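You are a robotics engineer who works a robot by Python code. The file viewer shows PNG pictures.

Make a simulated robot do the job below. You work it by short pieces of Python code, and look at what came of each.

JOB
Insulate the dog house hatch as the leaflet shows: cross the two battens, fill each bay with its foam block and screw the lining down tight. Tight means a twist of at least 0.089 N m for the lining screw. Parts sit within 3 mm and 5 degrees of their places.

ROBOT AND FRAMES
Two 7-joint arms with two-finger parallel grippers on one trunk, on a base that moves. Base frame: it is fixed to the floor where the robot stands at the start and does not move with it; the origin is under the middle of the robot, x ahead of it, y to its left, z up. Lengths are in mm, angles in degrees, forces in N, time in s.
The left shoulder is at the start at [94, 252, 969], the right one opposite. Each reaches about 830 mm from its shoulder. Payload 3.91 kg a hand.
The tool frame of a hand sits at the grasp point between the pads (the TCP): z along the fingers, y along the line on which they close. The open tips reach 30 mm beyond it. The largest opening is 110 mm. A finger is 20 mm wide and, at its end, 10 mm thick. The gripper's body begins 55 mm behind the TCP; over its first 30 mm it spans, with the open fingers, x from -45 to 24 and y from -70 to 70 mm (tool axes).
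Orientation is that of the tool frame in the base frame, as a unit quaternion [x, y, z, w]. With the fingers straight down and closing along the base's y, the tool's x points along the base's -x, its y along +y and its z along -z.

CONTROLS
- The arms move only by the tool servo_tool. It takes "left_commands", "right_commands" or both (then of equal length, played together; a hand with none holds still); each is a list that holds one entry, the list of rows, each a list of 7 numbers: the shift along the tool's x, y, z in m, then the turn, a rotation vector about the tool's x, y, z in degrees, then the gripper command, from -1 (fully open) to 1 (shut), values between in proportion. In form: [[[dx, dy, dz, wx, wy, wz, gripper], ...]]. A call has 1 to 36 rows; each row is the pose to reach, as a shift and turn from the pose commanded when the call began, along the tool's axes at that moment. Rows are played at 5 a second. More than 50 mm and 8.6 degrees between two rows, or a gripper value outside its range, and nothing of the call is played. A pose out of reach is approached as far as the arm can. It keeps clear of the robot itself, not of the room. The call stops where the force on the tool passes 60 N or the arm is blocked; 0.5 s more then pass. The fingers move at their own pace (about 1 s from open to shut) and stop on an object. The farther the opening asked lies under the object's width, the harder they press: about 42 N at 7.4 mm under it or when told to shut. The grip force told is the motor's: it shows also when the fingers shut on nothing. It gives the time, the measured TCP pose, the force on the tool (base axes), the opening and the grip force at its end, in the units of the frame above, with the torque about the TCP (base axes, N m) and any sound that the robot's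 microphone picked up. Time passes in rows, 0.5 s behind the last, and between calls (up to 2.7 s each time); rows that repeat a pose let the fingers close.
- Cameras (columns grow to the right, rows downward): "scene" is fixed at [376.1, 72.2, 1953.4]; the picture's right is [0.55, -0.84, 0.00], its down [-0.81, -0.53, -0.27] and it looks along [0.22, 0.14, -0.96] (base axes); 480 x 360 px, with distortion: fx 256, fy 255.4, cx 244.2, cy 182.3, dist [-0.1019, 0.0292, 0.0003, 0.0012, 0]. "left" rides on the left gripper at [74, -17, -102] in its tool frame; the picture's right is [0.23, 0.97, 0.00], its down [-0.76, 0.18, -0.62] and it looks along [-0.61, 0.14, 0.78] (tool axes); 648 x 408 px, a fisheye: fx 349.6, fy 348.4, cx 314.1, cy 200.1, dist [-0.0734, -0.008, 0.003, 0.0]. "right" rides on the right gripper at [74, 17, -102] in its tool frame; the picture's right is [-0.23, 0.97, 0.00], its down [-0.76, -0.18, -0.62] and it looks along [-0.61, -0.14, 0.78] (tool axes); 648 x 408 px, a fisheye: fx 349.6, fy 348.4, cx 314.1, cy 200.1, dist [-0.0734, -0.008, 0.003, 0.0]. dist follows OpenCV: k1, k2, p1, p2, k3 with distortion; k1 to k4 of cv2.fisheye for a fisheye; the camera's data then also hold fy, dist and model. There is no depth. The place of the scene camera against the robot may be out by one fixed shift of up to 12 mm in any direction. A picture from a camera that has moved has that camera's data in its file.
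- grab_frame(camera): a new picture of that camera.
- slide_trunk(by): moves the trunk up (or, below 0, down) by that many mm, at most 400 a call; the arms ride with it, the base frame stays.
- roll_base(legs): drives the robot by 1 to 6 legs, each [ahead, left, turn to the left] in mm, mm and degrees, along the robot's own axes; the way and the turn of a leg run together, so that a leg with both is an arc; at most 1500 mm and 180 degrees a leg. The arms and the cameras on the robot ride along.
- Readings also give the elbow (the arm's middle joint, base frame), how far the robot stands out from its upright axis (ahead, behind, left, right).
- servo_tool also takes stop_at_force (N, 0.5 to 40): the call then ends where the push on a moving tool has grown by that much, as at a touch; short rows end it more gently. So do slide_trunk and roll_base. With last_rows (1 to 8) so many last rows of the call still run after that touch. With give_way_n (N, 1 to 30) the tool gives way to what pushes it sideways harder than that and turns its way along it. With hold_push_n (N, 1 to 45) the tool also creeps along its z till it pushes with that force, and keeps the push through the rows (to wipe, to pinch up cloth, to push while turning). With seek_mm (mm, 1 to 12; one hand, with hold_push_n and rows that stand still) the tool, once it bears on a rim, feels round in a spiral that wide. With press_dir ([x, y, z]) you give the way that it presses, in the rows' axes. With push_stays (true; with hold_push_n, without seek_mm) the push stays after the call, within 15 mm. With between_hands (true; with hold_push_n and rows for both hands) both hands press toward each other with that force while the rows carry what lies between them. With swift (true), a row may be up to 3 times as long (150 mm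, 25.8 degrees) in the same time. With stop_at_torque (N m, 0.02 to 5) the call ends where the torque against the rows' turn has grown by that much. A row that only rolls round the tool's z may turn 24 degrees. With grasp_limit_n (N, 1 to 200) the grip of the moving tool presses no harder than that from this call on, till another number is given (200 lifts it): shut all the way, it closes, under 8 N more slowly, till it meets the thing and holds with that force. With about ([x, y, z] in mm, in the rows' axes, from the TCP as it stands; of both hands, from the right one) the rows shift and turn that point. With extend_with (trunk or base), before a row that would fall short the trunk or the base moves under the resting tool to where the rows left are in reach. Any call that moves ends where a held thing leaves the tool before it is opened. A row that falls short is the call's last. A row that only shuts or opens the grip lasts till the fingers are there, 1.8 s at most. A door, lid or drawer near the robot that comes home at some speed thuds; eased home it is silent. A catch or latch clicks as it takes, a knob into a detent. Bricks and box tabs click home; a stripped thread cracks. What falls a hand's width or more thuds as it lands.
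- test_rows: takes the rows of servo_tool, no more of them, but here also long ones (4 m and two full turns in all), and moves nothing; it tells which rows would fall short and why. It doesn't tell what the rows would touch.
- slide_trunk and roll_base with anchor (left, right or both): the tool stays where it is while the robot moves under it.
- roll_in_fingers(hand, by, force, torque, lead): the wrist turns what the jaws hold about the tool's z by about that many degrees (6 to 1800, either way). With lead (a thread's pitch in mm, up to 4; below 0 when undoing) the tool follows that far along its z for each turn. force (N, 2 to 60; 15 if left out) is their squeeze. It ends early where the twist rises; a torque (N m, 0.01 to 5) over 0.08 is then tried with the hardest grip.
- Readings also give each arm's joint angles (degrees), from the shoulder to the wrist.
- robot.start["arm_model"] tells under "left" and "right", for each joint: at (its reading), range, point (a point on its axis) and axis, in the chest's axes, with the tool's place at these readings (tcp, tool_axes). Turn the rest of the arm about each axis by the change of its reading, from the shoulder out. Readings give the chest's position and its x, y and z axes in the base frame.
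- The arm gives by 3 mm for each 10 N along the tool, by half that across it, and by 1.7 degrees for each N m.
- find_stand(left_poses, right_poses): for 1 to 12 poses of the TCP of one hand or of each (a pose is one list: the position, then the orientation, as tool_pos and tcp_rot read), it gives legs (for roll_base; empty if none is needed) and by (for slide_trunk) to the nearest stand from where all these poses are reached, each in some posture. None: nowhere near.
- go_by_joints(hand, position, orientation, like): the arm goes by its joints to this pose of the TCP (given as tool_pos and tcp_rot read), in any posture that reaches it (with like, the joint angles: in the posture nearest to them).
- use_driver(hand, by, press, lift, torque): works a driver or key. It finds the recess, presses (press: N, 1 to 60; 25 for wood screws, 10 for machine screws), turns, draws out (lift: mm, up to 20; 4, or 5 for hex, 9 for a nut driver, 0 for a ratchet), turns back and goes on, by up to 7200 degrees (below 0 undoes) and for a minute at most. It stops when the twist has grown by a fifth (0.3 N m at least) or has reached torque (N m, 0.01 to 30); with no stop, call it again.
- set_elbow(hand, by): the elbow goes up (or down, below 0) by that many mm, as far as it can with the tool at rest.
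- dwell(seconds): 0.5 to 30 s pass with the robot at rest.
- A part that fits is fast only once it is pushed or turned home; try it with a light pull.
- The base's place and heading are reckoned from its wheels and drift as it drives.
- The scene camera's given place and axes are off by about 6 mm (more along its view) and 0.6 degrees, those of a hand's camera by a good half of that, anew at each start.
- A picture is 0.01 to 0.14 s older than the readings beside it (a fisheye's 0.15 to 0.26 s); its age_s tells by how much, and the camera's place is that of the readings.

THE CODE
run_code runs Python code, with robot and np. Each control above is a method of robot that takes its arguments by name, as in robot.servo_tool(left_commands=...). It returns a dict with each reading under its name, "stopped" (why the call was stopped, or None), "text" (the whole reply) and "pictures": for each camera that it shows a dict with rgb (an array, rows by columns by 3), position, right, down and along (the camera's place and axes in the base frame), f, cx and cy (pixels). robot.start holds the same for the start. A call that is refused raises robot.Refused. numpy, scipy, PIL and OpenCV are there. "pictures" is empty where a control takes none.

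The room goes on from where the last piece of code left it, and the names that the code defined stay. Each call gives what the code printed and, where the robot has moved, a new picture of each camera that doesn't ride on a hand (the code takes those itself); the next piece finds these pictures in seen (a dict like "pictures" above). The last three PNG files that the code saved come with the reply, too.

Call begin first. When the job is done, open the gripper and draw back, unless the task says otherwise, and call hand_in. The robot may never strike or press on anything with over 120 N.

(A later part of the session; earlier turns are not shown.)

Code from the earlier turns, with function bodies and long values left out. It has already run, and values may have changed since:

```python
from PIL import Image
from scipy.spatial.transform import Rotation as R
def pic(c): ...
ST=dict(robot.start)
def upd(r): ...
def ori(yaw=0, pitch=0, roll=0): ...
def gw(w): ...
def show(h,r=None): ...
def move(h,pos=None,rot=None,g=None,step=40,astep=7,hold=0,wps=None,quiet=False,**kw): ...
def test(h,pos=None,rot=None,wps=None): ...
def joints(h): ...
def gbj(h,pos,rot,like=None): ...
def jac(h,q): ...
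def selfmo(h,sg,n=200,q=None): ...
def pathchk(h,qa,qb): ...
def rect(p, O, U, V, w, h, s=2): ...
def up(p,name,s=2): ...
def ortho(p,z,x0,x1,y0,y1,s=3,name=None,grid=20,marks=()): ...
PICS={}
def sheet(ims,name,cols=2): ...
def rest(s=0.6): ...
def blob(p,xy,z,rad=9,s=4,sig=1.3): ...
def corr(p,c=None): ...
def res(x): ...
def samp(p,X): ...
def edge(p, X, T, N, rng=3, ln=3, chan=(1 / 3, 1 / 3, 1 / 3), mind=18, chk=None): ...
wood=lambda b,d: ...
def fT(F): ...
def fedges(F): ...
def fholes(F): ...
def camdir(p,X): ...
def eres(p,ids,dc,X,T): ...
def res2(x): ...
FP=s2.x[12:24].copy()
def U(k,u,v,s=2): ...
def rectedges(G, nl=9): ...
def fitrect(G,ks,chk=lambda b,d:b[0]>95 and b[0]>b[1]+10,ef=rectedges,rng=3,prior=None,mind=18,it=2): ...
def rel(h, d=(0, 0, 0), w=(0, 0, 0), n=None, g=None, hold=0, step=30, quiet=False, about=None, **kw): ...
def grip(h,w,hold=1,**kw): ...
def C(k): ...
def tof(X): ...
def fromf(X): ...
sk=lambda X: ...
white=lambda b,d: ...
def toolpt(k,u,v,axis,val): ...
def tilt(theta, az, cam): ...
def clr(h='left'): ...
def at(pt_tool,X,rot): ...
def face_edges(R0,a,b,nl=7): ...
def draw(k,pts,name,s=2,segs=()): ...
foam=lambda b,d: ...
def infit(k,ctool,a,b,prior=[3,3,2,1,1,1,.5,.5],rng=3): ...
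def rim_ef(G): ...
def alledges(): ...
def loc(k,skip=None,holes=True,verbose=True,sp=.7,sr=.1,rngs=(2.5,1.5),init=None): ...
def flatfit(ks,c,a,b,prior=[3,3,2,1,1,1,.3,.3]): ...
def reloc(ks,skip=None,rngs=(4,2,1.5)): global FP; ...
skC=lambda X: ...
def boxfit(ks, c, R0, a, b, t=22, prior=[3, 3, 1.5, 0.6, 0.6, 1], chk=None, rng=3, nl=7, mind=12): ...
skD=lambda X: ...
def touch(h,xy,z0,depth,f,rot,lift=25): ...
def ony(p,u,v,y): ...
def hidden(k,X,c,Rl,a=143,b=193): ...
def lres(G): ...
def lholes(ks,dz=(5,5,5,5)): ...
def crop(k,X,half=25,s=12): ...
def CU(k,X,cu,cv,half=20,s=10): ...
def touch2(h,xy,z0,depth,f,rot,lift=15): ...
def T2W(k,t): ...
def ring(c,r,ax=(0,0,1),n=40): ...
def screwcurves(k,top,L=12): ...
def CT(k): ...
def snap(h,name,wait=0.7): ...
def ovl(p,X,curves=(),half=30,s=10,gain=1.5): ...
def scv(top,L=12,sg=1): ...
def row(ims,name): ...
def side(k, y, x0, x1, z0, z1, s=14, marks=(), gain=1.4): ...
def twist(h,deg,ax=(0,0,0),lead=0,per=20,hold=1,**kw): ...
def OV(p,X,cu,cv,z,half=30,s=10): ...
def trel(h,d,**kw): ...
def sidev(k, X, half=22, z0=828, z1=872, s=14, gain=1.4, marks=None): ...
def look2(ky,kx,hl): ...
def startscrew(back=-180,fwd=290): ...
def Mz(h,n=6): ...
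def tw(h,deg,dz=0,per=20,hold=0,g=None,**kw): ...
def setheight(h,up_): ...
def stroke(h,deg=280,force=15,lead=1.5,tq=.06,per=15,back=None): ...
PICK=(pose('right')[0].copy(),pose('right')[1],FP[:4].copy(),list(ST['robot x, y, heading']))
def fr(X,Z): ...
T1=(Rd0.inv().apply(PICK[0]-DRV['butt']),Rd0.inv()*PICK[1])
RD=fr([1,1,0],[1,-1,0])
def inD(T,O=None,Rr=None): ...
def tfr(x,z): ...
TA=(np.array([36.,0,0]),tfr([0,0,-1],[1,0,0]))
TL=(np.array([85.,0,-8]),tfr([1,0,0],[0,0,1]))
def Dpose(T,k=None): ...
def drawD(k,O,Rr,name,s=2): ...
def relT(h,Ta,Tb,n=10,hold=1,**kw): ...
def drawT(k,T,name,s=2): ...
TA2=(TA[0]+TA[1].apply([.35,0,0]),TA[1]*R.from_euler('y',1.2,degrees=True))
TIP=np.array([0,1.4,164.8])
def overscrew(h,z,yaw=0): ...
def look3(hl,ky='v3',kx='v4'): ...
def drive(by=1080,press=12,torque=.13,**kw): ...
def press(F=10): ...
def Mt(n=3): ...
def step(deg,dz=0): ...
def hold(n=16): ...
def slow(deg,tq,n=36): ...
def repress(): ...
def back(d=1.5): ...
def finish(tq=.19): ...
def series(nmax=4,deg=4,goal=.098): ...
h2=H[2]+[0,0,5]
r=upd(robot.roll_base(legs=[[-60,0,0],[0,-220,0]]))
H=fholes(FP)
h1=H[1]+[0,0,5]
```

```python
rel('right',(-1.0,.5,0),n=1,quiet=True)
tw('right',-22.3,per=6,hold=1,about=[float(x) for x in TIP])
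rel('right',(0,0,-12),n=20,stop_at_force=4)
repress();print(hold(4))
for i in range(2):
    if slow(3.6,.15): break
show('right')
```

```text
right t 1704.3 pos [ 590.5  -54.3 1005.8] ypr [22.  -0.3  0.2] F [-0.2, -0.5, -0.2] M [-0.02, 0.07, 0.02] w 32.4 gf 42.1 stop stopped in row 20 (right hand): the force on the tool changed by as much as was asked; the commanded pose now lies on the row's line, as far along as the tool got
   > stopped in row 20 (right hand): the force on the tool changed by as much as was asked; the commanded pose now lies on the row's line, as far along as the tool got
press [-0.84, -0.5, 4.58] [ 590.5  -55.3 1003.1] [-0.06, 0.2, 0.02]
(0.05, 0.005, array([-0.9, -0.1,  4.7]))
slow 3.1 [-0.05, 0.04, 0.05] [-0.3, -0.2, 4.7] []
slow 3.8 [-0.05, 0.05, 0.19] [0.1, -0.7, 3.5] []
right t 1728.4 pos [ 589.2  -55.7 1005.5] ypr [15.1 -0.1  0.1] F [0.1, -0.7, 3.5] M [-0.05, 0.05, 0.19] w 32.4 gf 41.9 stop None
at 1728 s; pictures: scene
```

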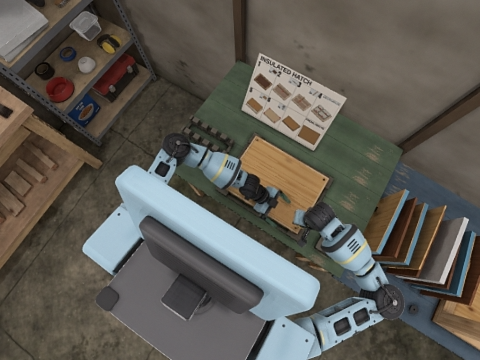

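```python
back(2.5)
rel('right',(0,0,12),n=4,quiet=True);rel('right',(0,0,50),n=2,quiet=True)
move('left',wps=[([640,200,960],ori(-90,35)),([640,340,990],ori(-60,20))],step=35,quiet=True)
move('right',[660,-30,1075],ori(0,0),quiet=True)
move('right',[690,40,1070],RD*TA[1],step=30,astep=6,quiet=True)
move('right',*inD(TA),step=25);joints('right')
pl,rl=inD(TL)
test('left',wps=[(pl+RD.apply([0,0,-130]),rl),(pl,rl)])
move('left',pl+RD.apply([0,0,-130]),rl,g=gw(60),quiet=True);joints('left')
move('left',pl+RD.apply([0,0,-60]),rl,step=25);joints('left')
snap('left','e0');snap('right','e1',0)
O,Rr=Dpose(TA,'e1');print(O,Rr.apply([1,0,0]))
drawD('e0',O,Rr,'a.png')
```

```text
right t 1739.9 pos [ 705.5   95.9 1019.8] ypr [-44.9  -0.3  89.8] F [0.1, -0.3, -0.4] M [-0.06, 0.03, -0.05] w 32.4 gf 42.5 stop None
   > right joints allow a turn about the tool's z of: [130.0, -360.0]
right [36.8, 28.0, -44.6, 111.8, 17.8, -17.2, 108.7] elbow [364.8, -259.2, 962.6] chest [213.6, 130.5, 1237.4] trunk [-485.0, 30.0] base [205.8, 128.8, -0.8]
every row is in reach
left [81.1, 55.0, -107.0, 125.5, -59.6, -38.7, 32.5] elbow [430.9, 637.0, 1140.8] chest [213.7, 130.4, 1237.3] trunk [-485.0, 30.0] base [205.8, 128.8, -0.8]
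left t 1744.9 pos [ 694.3  177.1 1021.7] ypr [-135.    -0.3   90.2] F [-0.1, 0.5, 0.4] M [-0.01, 0.0, 0.01] w 59.8 gf 0.1 stop None
   > left joints allow a turn about the tool's z of: [230.0, -310.0]
left [83.6, 43.6, -105.1, 115.6, -53.2, -38.6, 31.2] elbow [481.5, 588.3, 1132.3] chest [215.4, 130.4, 1237.1] trunk [-485.0, 30.0] base [205.9, 128.8, -0.8]
[ 680.38   69.67 1019.75] [0.71 0.71 0.  ]
at 1746 s; pictures: scene, a.png
```

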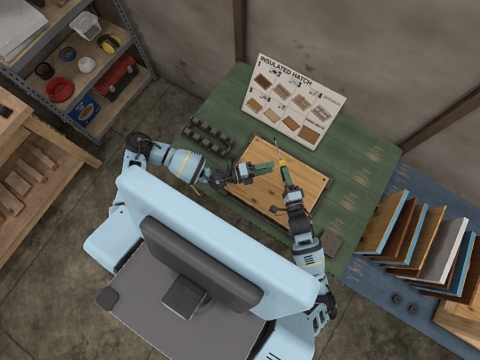

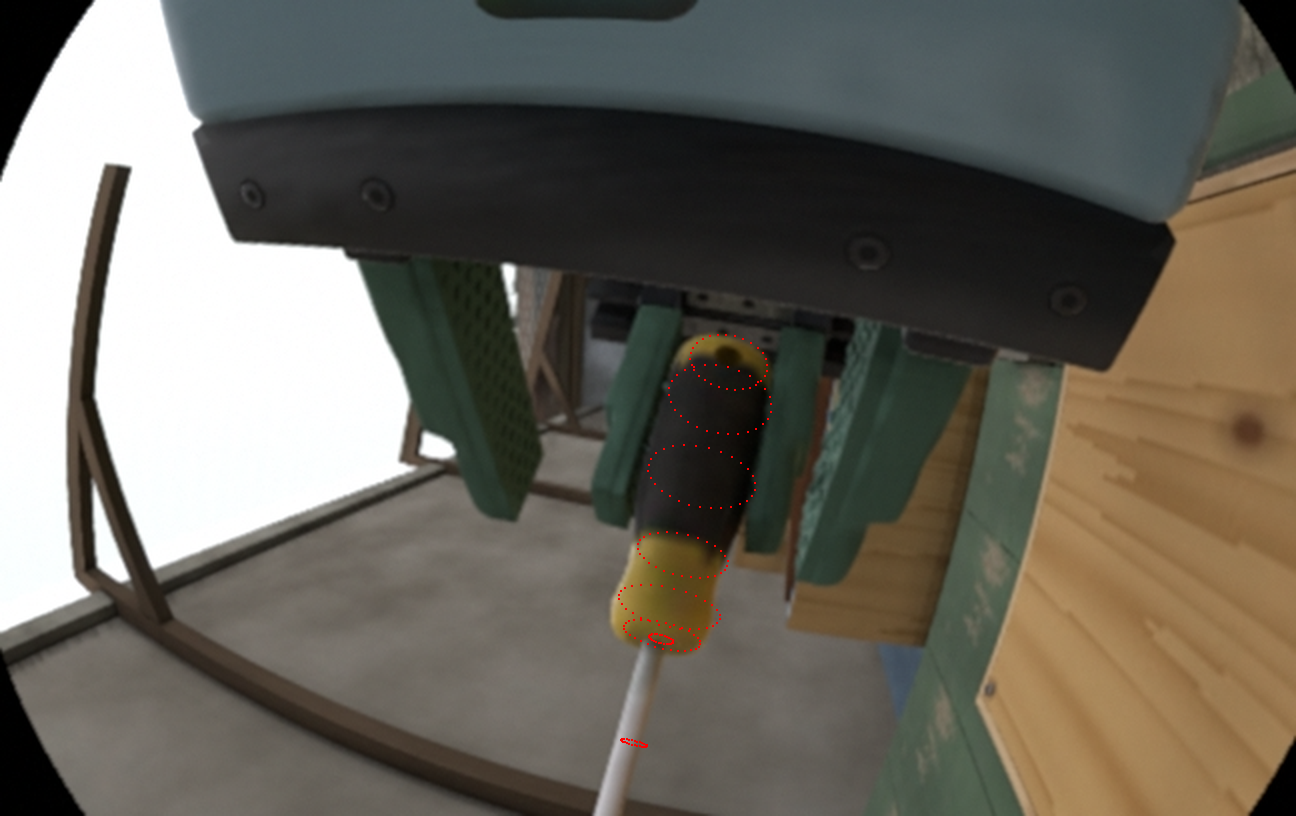

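```python
pl,rl=inD(TL,O+[0,0,1.0],Rr)
move('left',pl,rl,step=12,hold=1,stop_at_force=5)
rel('left',g=gw(33),hold=1,quiet=True)
rel('left',g=1,hold=3)
assert 25<ST['left_width']<29 and ST['left_finger_force']>35
grip('right',46,hold=2)
relT('right',TA2,T1,n=12,stop_at_force=4)
snap('right','e7');row([Image.fromarray(PICS[k]['rgb']).rotate(180) for k in ('e5','e7')],'a.png')
```

```text
left t 1748.3 pos [ 732.7  136.9 1020. ] ypr [-135.     0.1   89.7] F [-0.3, 0.4, -0.3] M [0.02, 0.02, -0.03] w 59.8 gf 0.0 stop None
   > left joints allow a turn about the tool's z of: [230.0, -310.0]
left t 1750.2 pos [ 732.7  136.8 1019.9] ypr [-135.     0.    89.9] F [0.1, 0.8, -0.2] M [0.01, -0.03, -0.01] w 26.4 gf 41.9 stop None
   > left_mean force: [-0.36, -0.02, 0.12]
   > right_mean force: [0.06, 0.06, -0.64]
right t 1751.2 pos [ 706.    95.2 1020.4] ypr [-44.9  -0.   90.1] F [-0.3, 0.8, 0.1] M [-0.01, 0.02, 0.0] w 46.4 gf 0.1 stop None
   > left_mean force: [0.06, 0.01, -0.19]
   > right_mean force: [-0.01, 0.05, -0.16]
right t 1754.1 pos [ 706.9   73.4 1020. ] ypr [ 1.4 -0.4 90.2] F [-0.9, 0.1, 0.3] M [-0.02, 0.0, -0.01] w 46.4 gf 0.0 stop None
   > right joints allow a turn about the tool's z of: [50.0, -360.0]
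at 1755 s; pictures: scene, a.png
```

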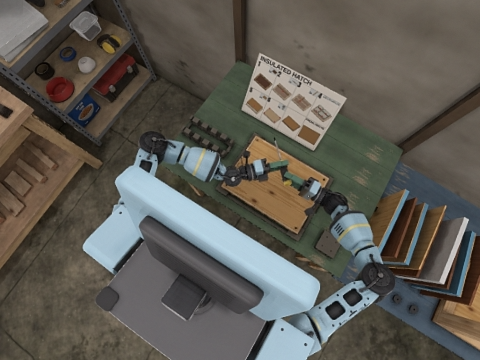

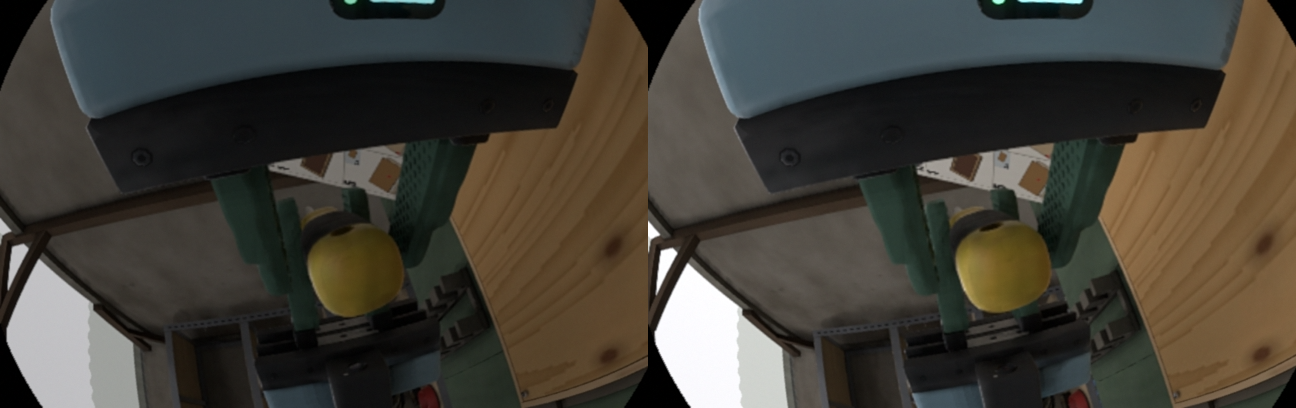

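```python
rel('right',RD.apply([0,0,1.0]),n=1,quiet=True)
rel('right',g=gw(38),hold=1,quiet=True)
rel('right',g=1,hold=3)
assert 30<ST['right_width']<35 and ST['right_finger_force']>35
grip('left',60,hold=1,quiet=True)
trel('left',(0,0,-110),n=4,quiet=True)
move('left',[600,360,1020],ori(-40,15),g=-1,quiet=True);joints('left');joints('right')
test('right',[721,-90,1010],ori(0,40))
snap('right','e7');row([Image.fromarray(PICS[k]['rgb']).rotate(180) for k in ('d5','e7')],'a.png')
```

```text
right t 1757.3 pos [ 707.1   72.8 1020.2] ypr [ 1.4 -0.4 90.2] F [-0.2, 0.4, 0.1] M [0.04, -0.01, 0.0] w 32.0 gf 42.0 stop None
   > left_mean force: [0.03, 0.17, 0.05]
   > right_mean force: [-0.08, 0.03, -0.21]
left [105.7, 62.8, -97.7, 129.6, 79.4, -71.3, 29.3] elbow [417.1, 663.1, 1234.2] chest [213.8, 129.2, 1237.4] trunk [-485.0, 30.0] base [205.8, 128.8, -0.8]
right [92.7, 36.0, -110.2, 81.2, 20.2, 50.2, 143.1] elbow [504.9, -300.9, 1166.7] chest [213.8, 129.2, 1237.4] trunk [-485.0, 30.0] base [205.8, 128.8, -0.8]
right hand would fall short: row 6, 7, 8, 9 (row 6: joint 3, 7 at its end (1 is at the shoulder); short by 15.0 mm and 9.0 degrees; another posture of the arm reaches the last pose; with extend_with the robot looks for a place from which the rows are in reach)
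at 1764 s; pictures: scene, a.png
```

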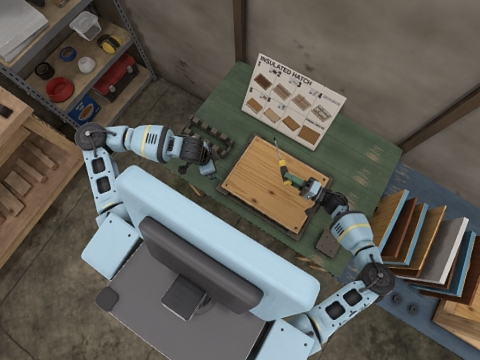

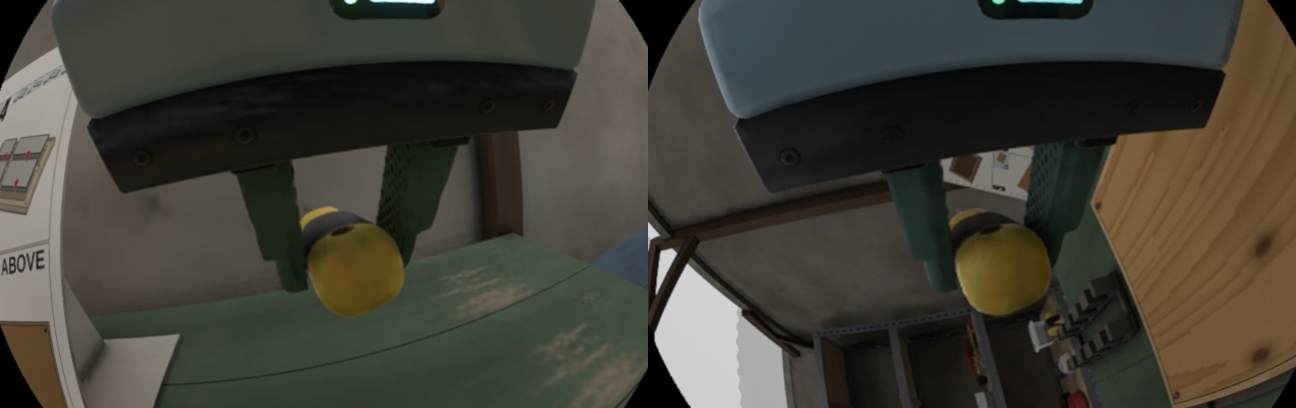

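```python
wa=[inD(TA),([720,0,1050],ori(20,60)),([721,-90,1020],ori(0,40))]
test('right',wps=wa)
wb=[([720,40,1050],RD*TA[1]),([730,-30,1060],ori(0,75,0)*R.from_euler('z',45,degrees=True)),([721,-90,1020],ori(0,40))]
test('right',wps=wb)
```

```text
every row is in reach
every row is in reach
at 1764 s; pictures: scene
```

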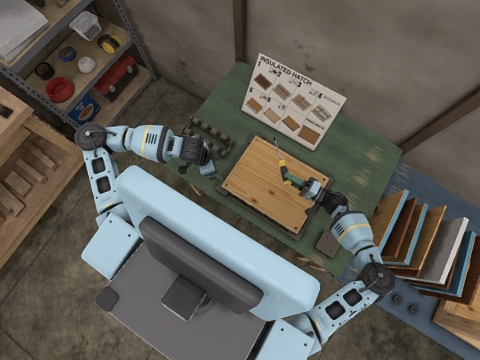

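```python
move('right',wps=wa,step=35,astep=6.5);joints('right')
r=upd(robot.roll_base(legs=[[130,0,0]]));print(r['stopped'],ST['robot x, y, heading']);show('right');show('left')
move('left',[780,280,960],ori(-30,0),quiet=True);snap('left','f2')
move('left',[700,330,970],ori(-80,10),quiet=True);snap('left','f1');snap('right','f0',0)
reloc(['f1','f2'],rngs=(6,3,2,1.5))
o0,r0=fT(PICK[2]);o1,r1=fT(FP);dR=r1*r0.inv()
PP2=o1+dR.apply(PICK[0]-o0);RP2=dR*PICK[1];print(PP2,PICK[0])
move('left',[700,380,1020],ori(-40,10),quiet=True)
test('right',wps=[(PP2+[0,0,80],RP2),(PP2-[0,0,3],RP2)])
```

```text
right t 1769.9 pos [ 721.4  -90.4 1021. ] ypr [ 0.2 39.9  0.2] F [-0.4, 0.9, -0.3] M [0.02, 0.06, 0.0] w 32.0 gf 41.8 stop None
   > right joints allow a turn about the tool's z of: [180.0, -280.0]
right [73.0, 47.9, -64.3, 119.6, 37.0, -83.0, 63.4] elbow [442.2, -349.6, 1114.2] chest [213.6, 129.8, 1237.2] trunk [-485.0, 30.0] base [205.8, 128.8, -0.8]
None [330.6, 126.6, -0.5]
right t 1771.8 pos [ 848.7  -92.3 1020.3] ypr [ 0.1 40.1  0.1] F [-0.7, -0.3, -0.8] M [0.02, 0.05, -0.02] w 32.0 gf 42.2 stop None
left t 1771.8 pos [ 728.2  358.2 1021.7] ypr [-39.7  15.2  -0.1] F [0.4, -0.3, -0.1] M [0.0, 0.02, 0.04] w 109.6 gf 0.0 stop None
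frame [722.04 123.97 830.11  -0.8 ] shift [ 0.04 -0.5  -0.05  0.06] n [18, 16] med 0.08
[[-0.2  -0.37 -0.54  0.02 -0.05  0.05]
 [-0.29  0.51  0.31 -0.02  0.01 -0.07]]
[1016.94  -86.85  831.83] [1018.5  -81.9  832. ]
every row is in reach
at 1778 s; pictures: scene
```

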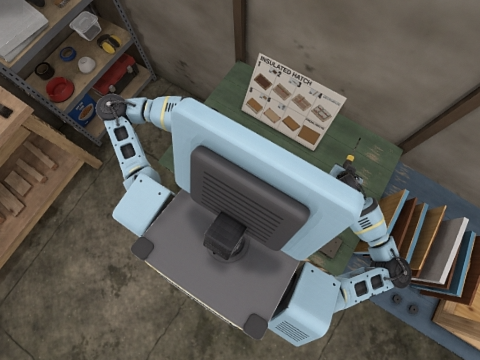

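```python
move('right',PP2+[0,0,80],RP2,step=30,quiet=True);joints('right')
move('right',PP2+[0,0,8],RP2,step=15,hold=1,quiet=True)
rel('right',(0,0,-14),n=20,stop_at_force=2.5);print(Mz('right',3));joints('right')
snap('right','e7',0);row([Image.fromarray(PICS[k]['rgb']).rotate(180) for k in ('d4','e7')],'a.png')
```

```text
right [74.2, 25.8, -67.3, 68.1, 33.6, -57.5, 47.8] elbow [633.2, -245.4, 1086.8] chest [342.8, 128.4, 1236.4] trunk [-485.0, 30.0] base [330.8, 126.7, -0.5]
right t 1783.9 pos [1014.7  -86.7  832.9] ypr [-1.9 40.3  0.2] F [0.6, -0.6, 0.1] M [-0.01, -0.04, 0.0] w 32.0 gf 41.7 stop stopped in row 10 (right hand): the force on the tool changed by as much as was asked; the commanded pose now lies on the row's line, as far along as the tool got
   > stopped in row 10 (right hand): the force on the tool changed by as much as was asked; the commanded pose now lies on the row's line, as far along as the tool got
(array([-0.02,  0.  ,  0.01]), array([ 0.28, -0.02,  0.65]))
right [69.9, 21.2, -70.0, 56.8, 30.0, -47.2, 49.1] elbow [626.9, -216.6, 1059.0] chest [342.6, 128.3, 1236.3] trunk [-485.0, 30.0] base [330.8, 126.6, -0.5]
at 1785 s; pictures: scene, a.png
```

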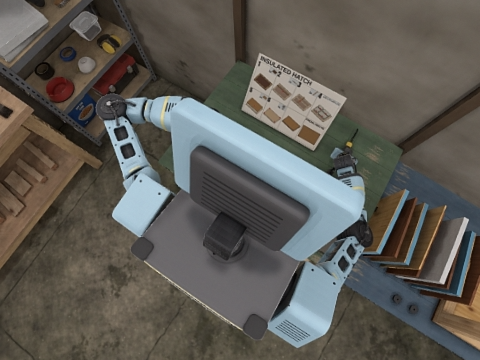

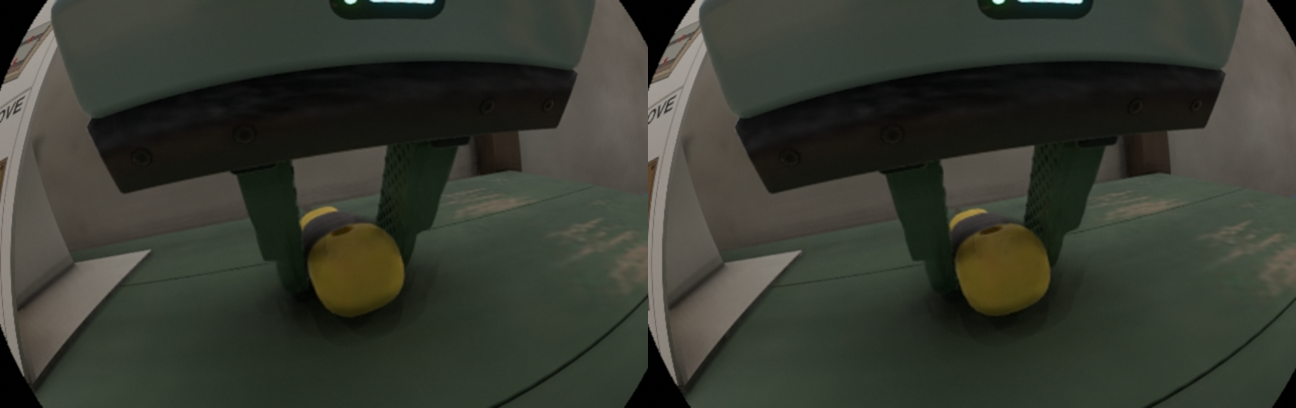

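```python
grip('right',40,hold=1,quiet=True);grip('right',62,hold=1,quiet=True)
rel('right',(-3,0,15),n=3,quiet=True);rel('right',(-20,0,70),n=3,quiet=True)
move('right',[983,-85,905],ori(0,15),g=-1,quiet=True);snap('right','z0',1.5)
row([Image.fromarray(PICS[k]['rgb']).rotate(180) for k in ('d1','z0')],'a.png')
move('right',[780,-120,1060],ori(0,10),quiet=True)
move('left',[700,330,1060],ori(-20,5),quiet=True)
r=upd(robot.roll_base(legs=[[-200,0,0]]));print(r['stopped'],ST['robot x, y, heading'])
move('right',[520,-150,1100],ori(0,0),quiet=True)
move('left',[640,130,1130],ori(0,-12),quiet=True);snap('left','z1');up(PICS['z1'],'b.png')
```

```text
None [136.8, 130.6, -0.7]
at 1800 s; pictures: scene, a.png, b.png
```

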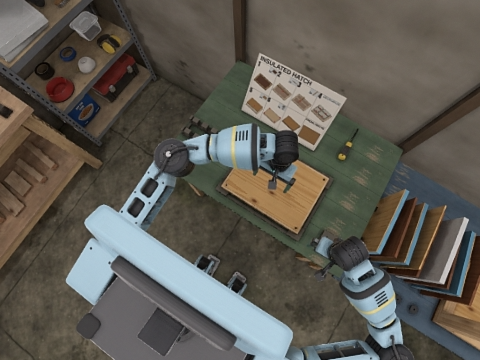

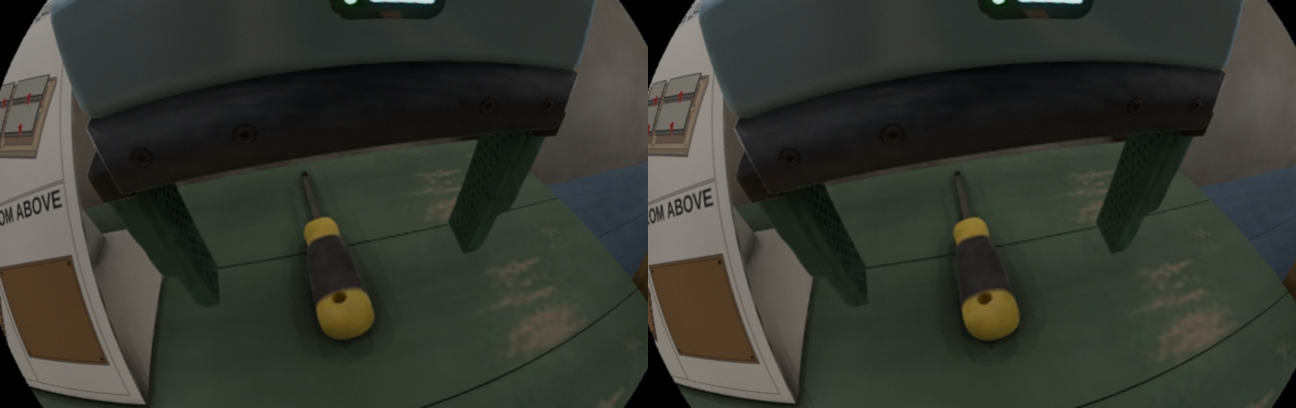

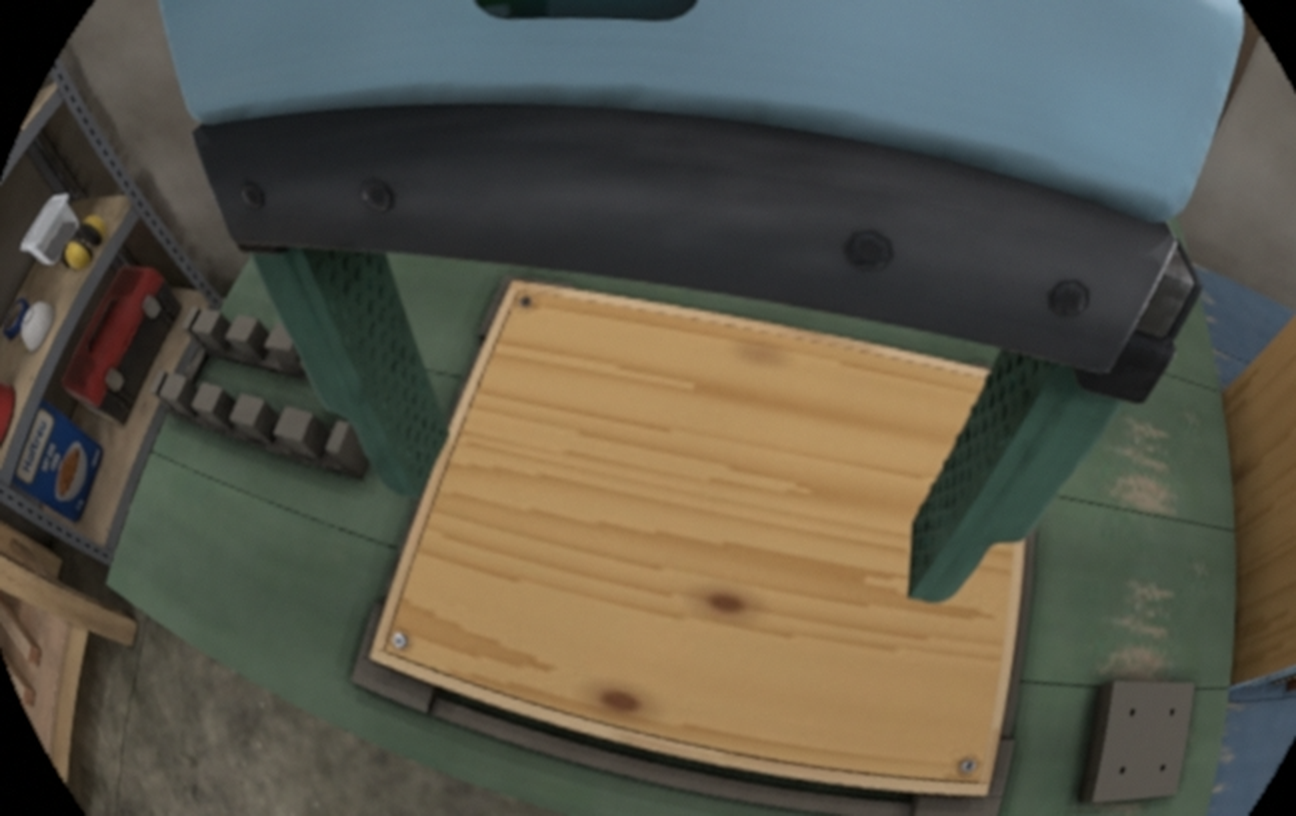

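```python
move('left',[520,400,1100],ori(0,0),quiet=True)
r=upd(robot.roll_base(legs=[[-100,0,0]]));rest(2);show('left');show('right')
a=robot.start['pictures']['scene']['rgb'];b=pic('scene')['rgb']
Image.fromarray(np.concatenate([a,b],1)).resize((1920,720),Image.LANCZOS).save('a.png')
```

```text
left t 1806.3 pos [ 423.4  401.1 1100.4] ypr [-0.6  0.  -0.1] F [-0.4, -0.3, 0.7] M [0.02, 0.0, -0.01] w 109.6 gf 0.1 stop None
right t 1806.3 pos [ 420.5 -149.2 1099.9] ypr [0.3 0.  0.1] F [0.1, -0.3, -0.4] M [0.0, -0.02, 0.02] w 109.7 gf 0.0 stop None
at 1806 s; pictures: scene, a.png
```

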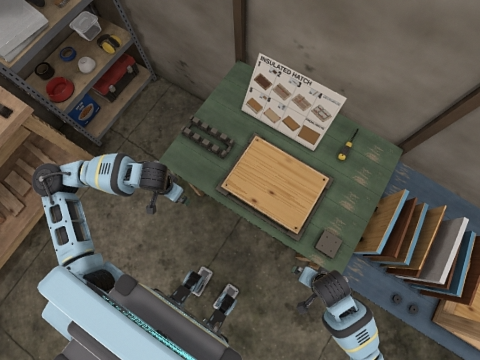

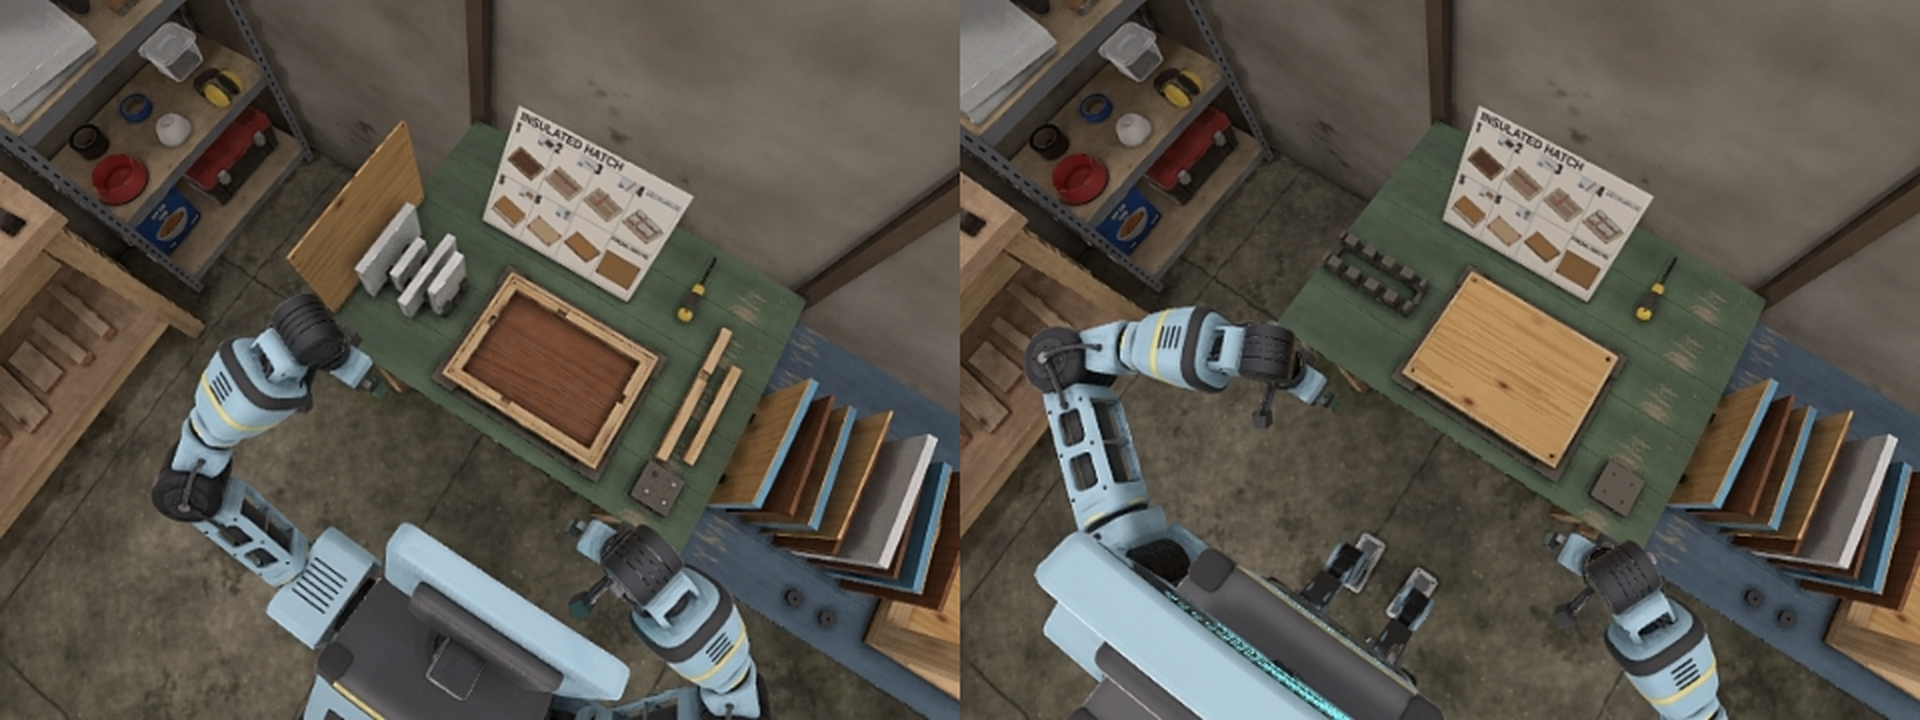

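Request:
hand_in()

```text
Handed in.
```

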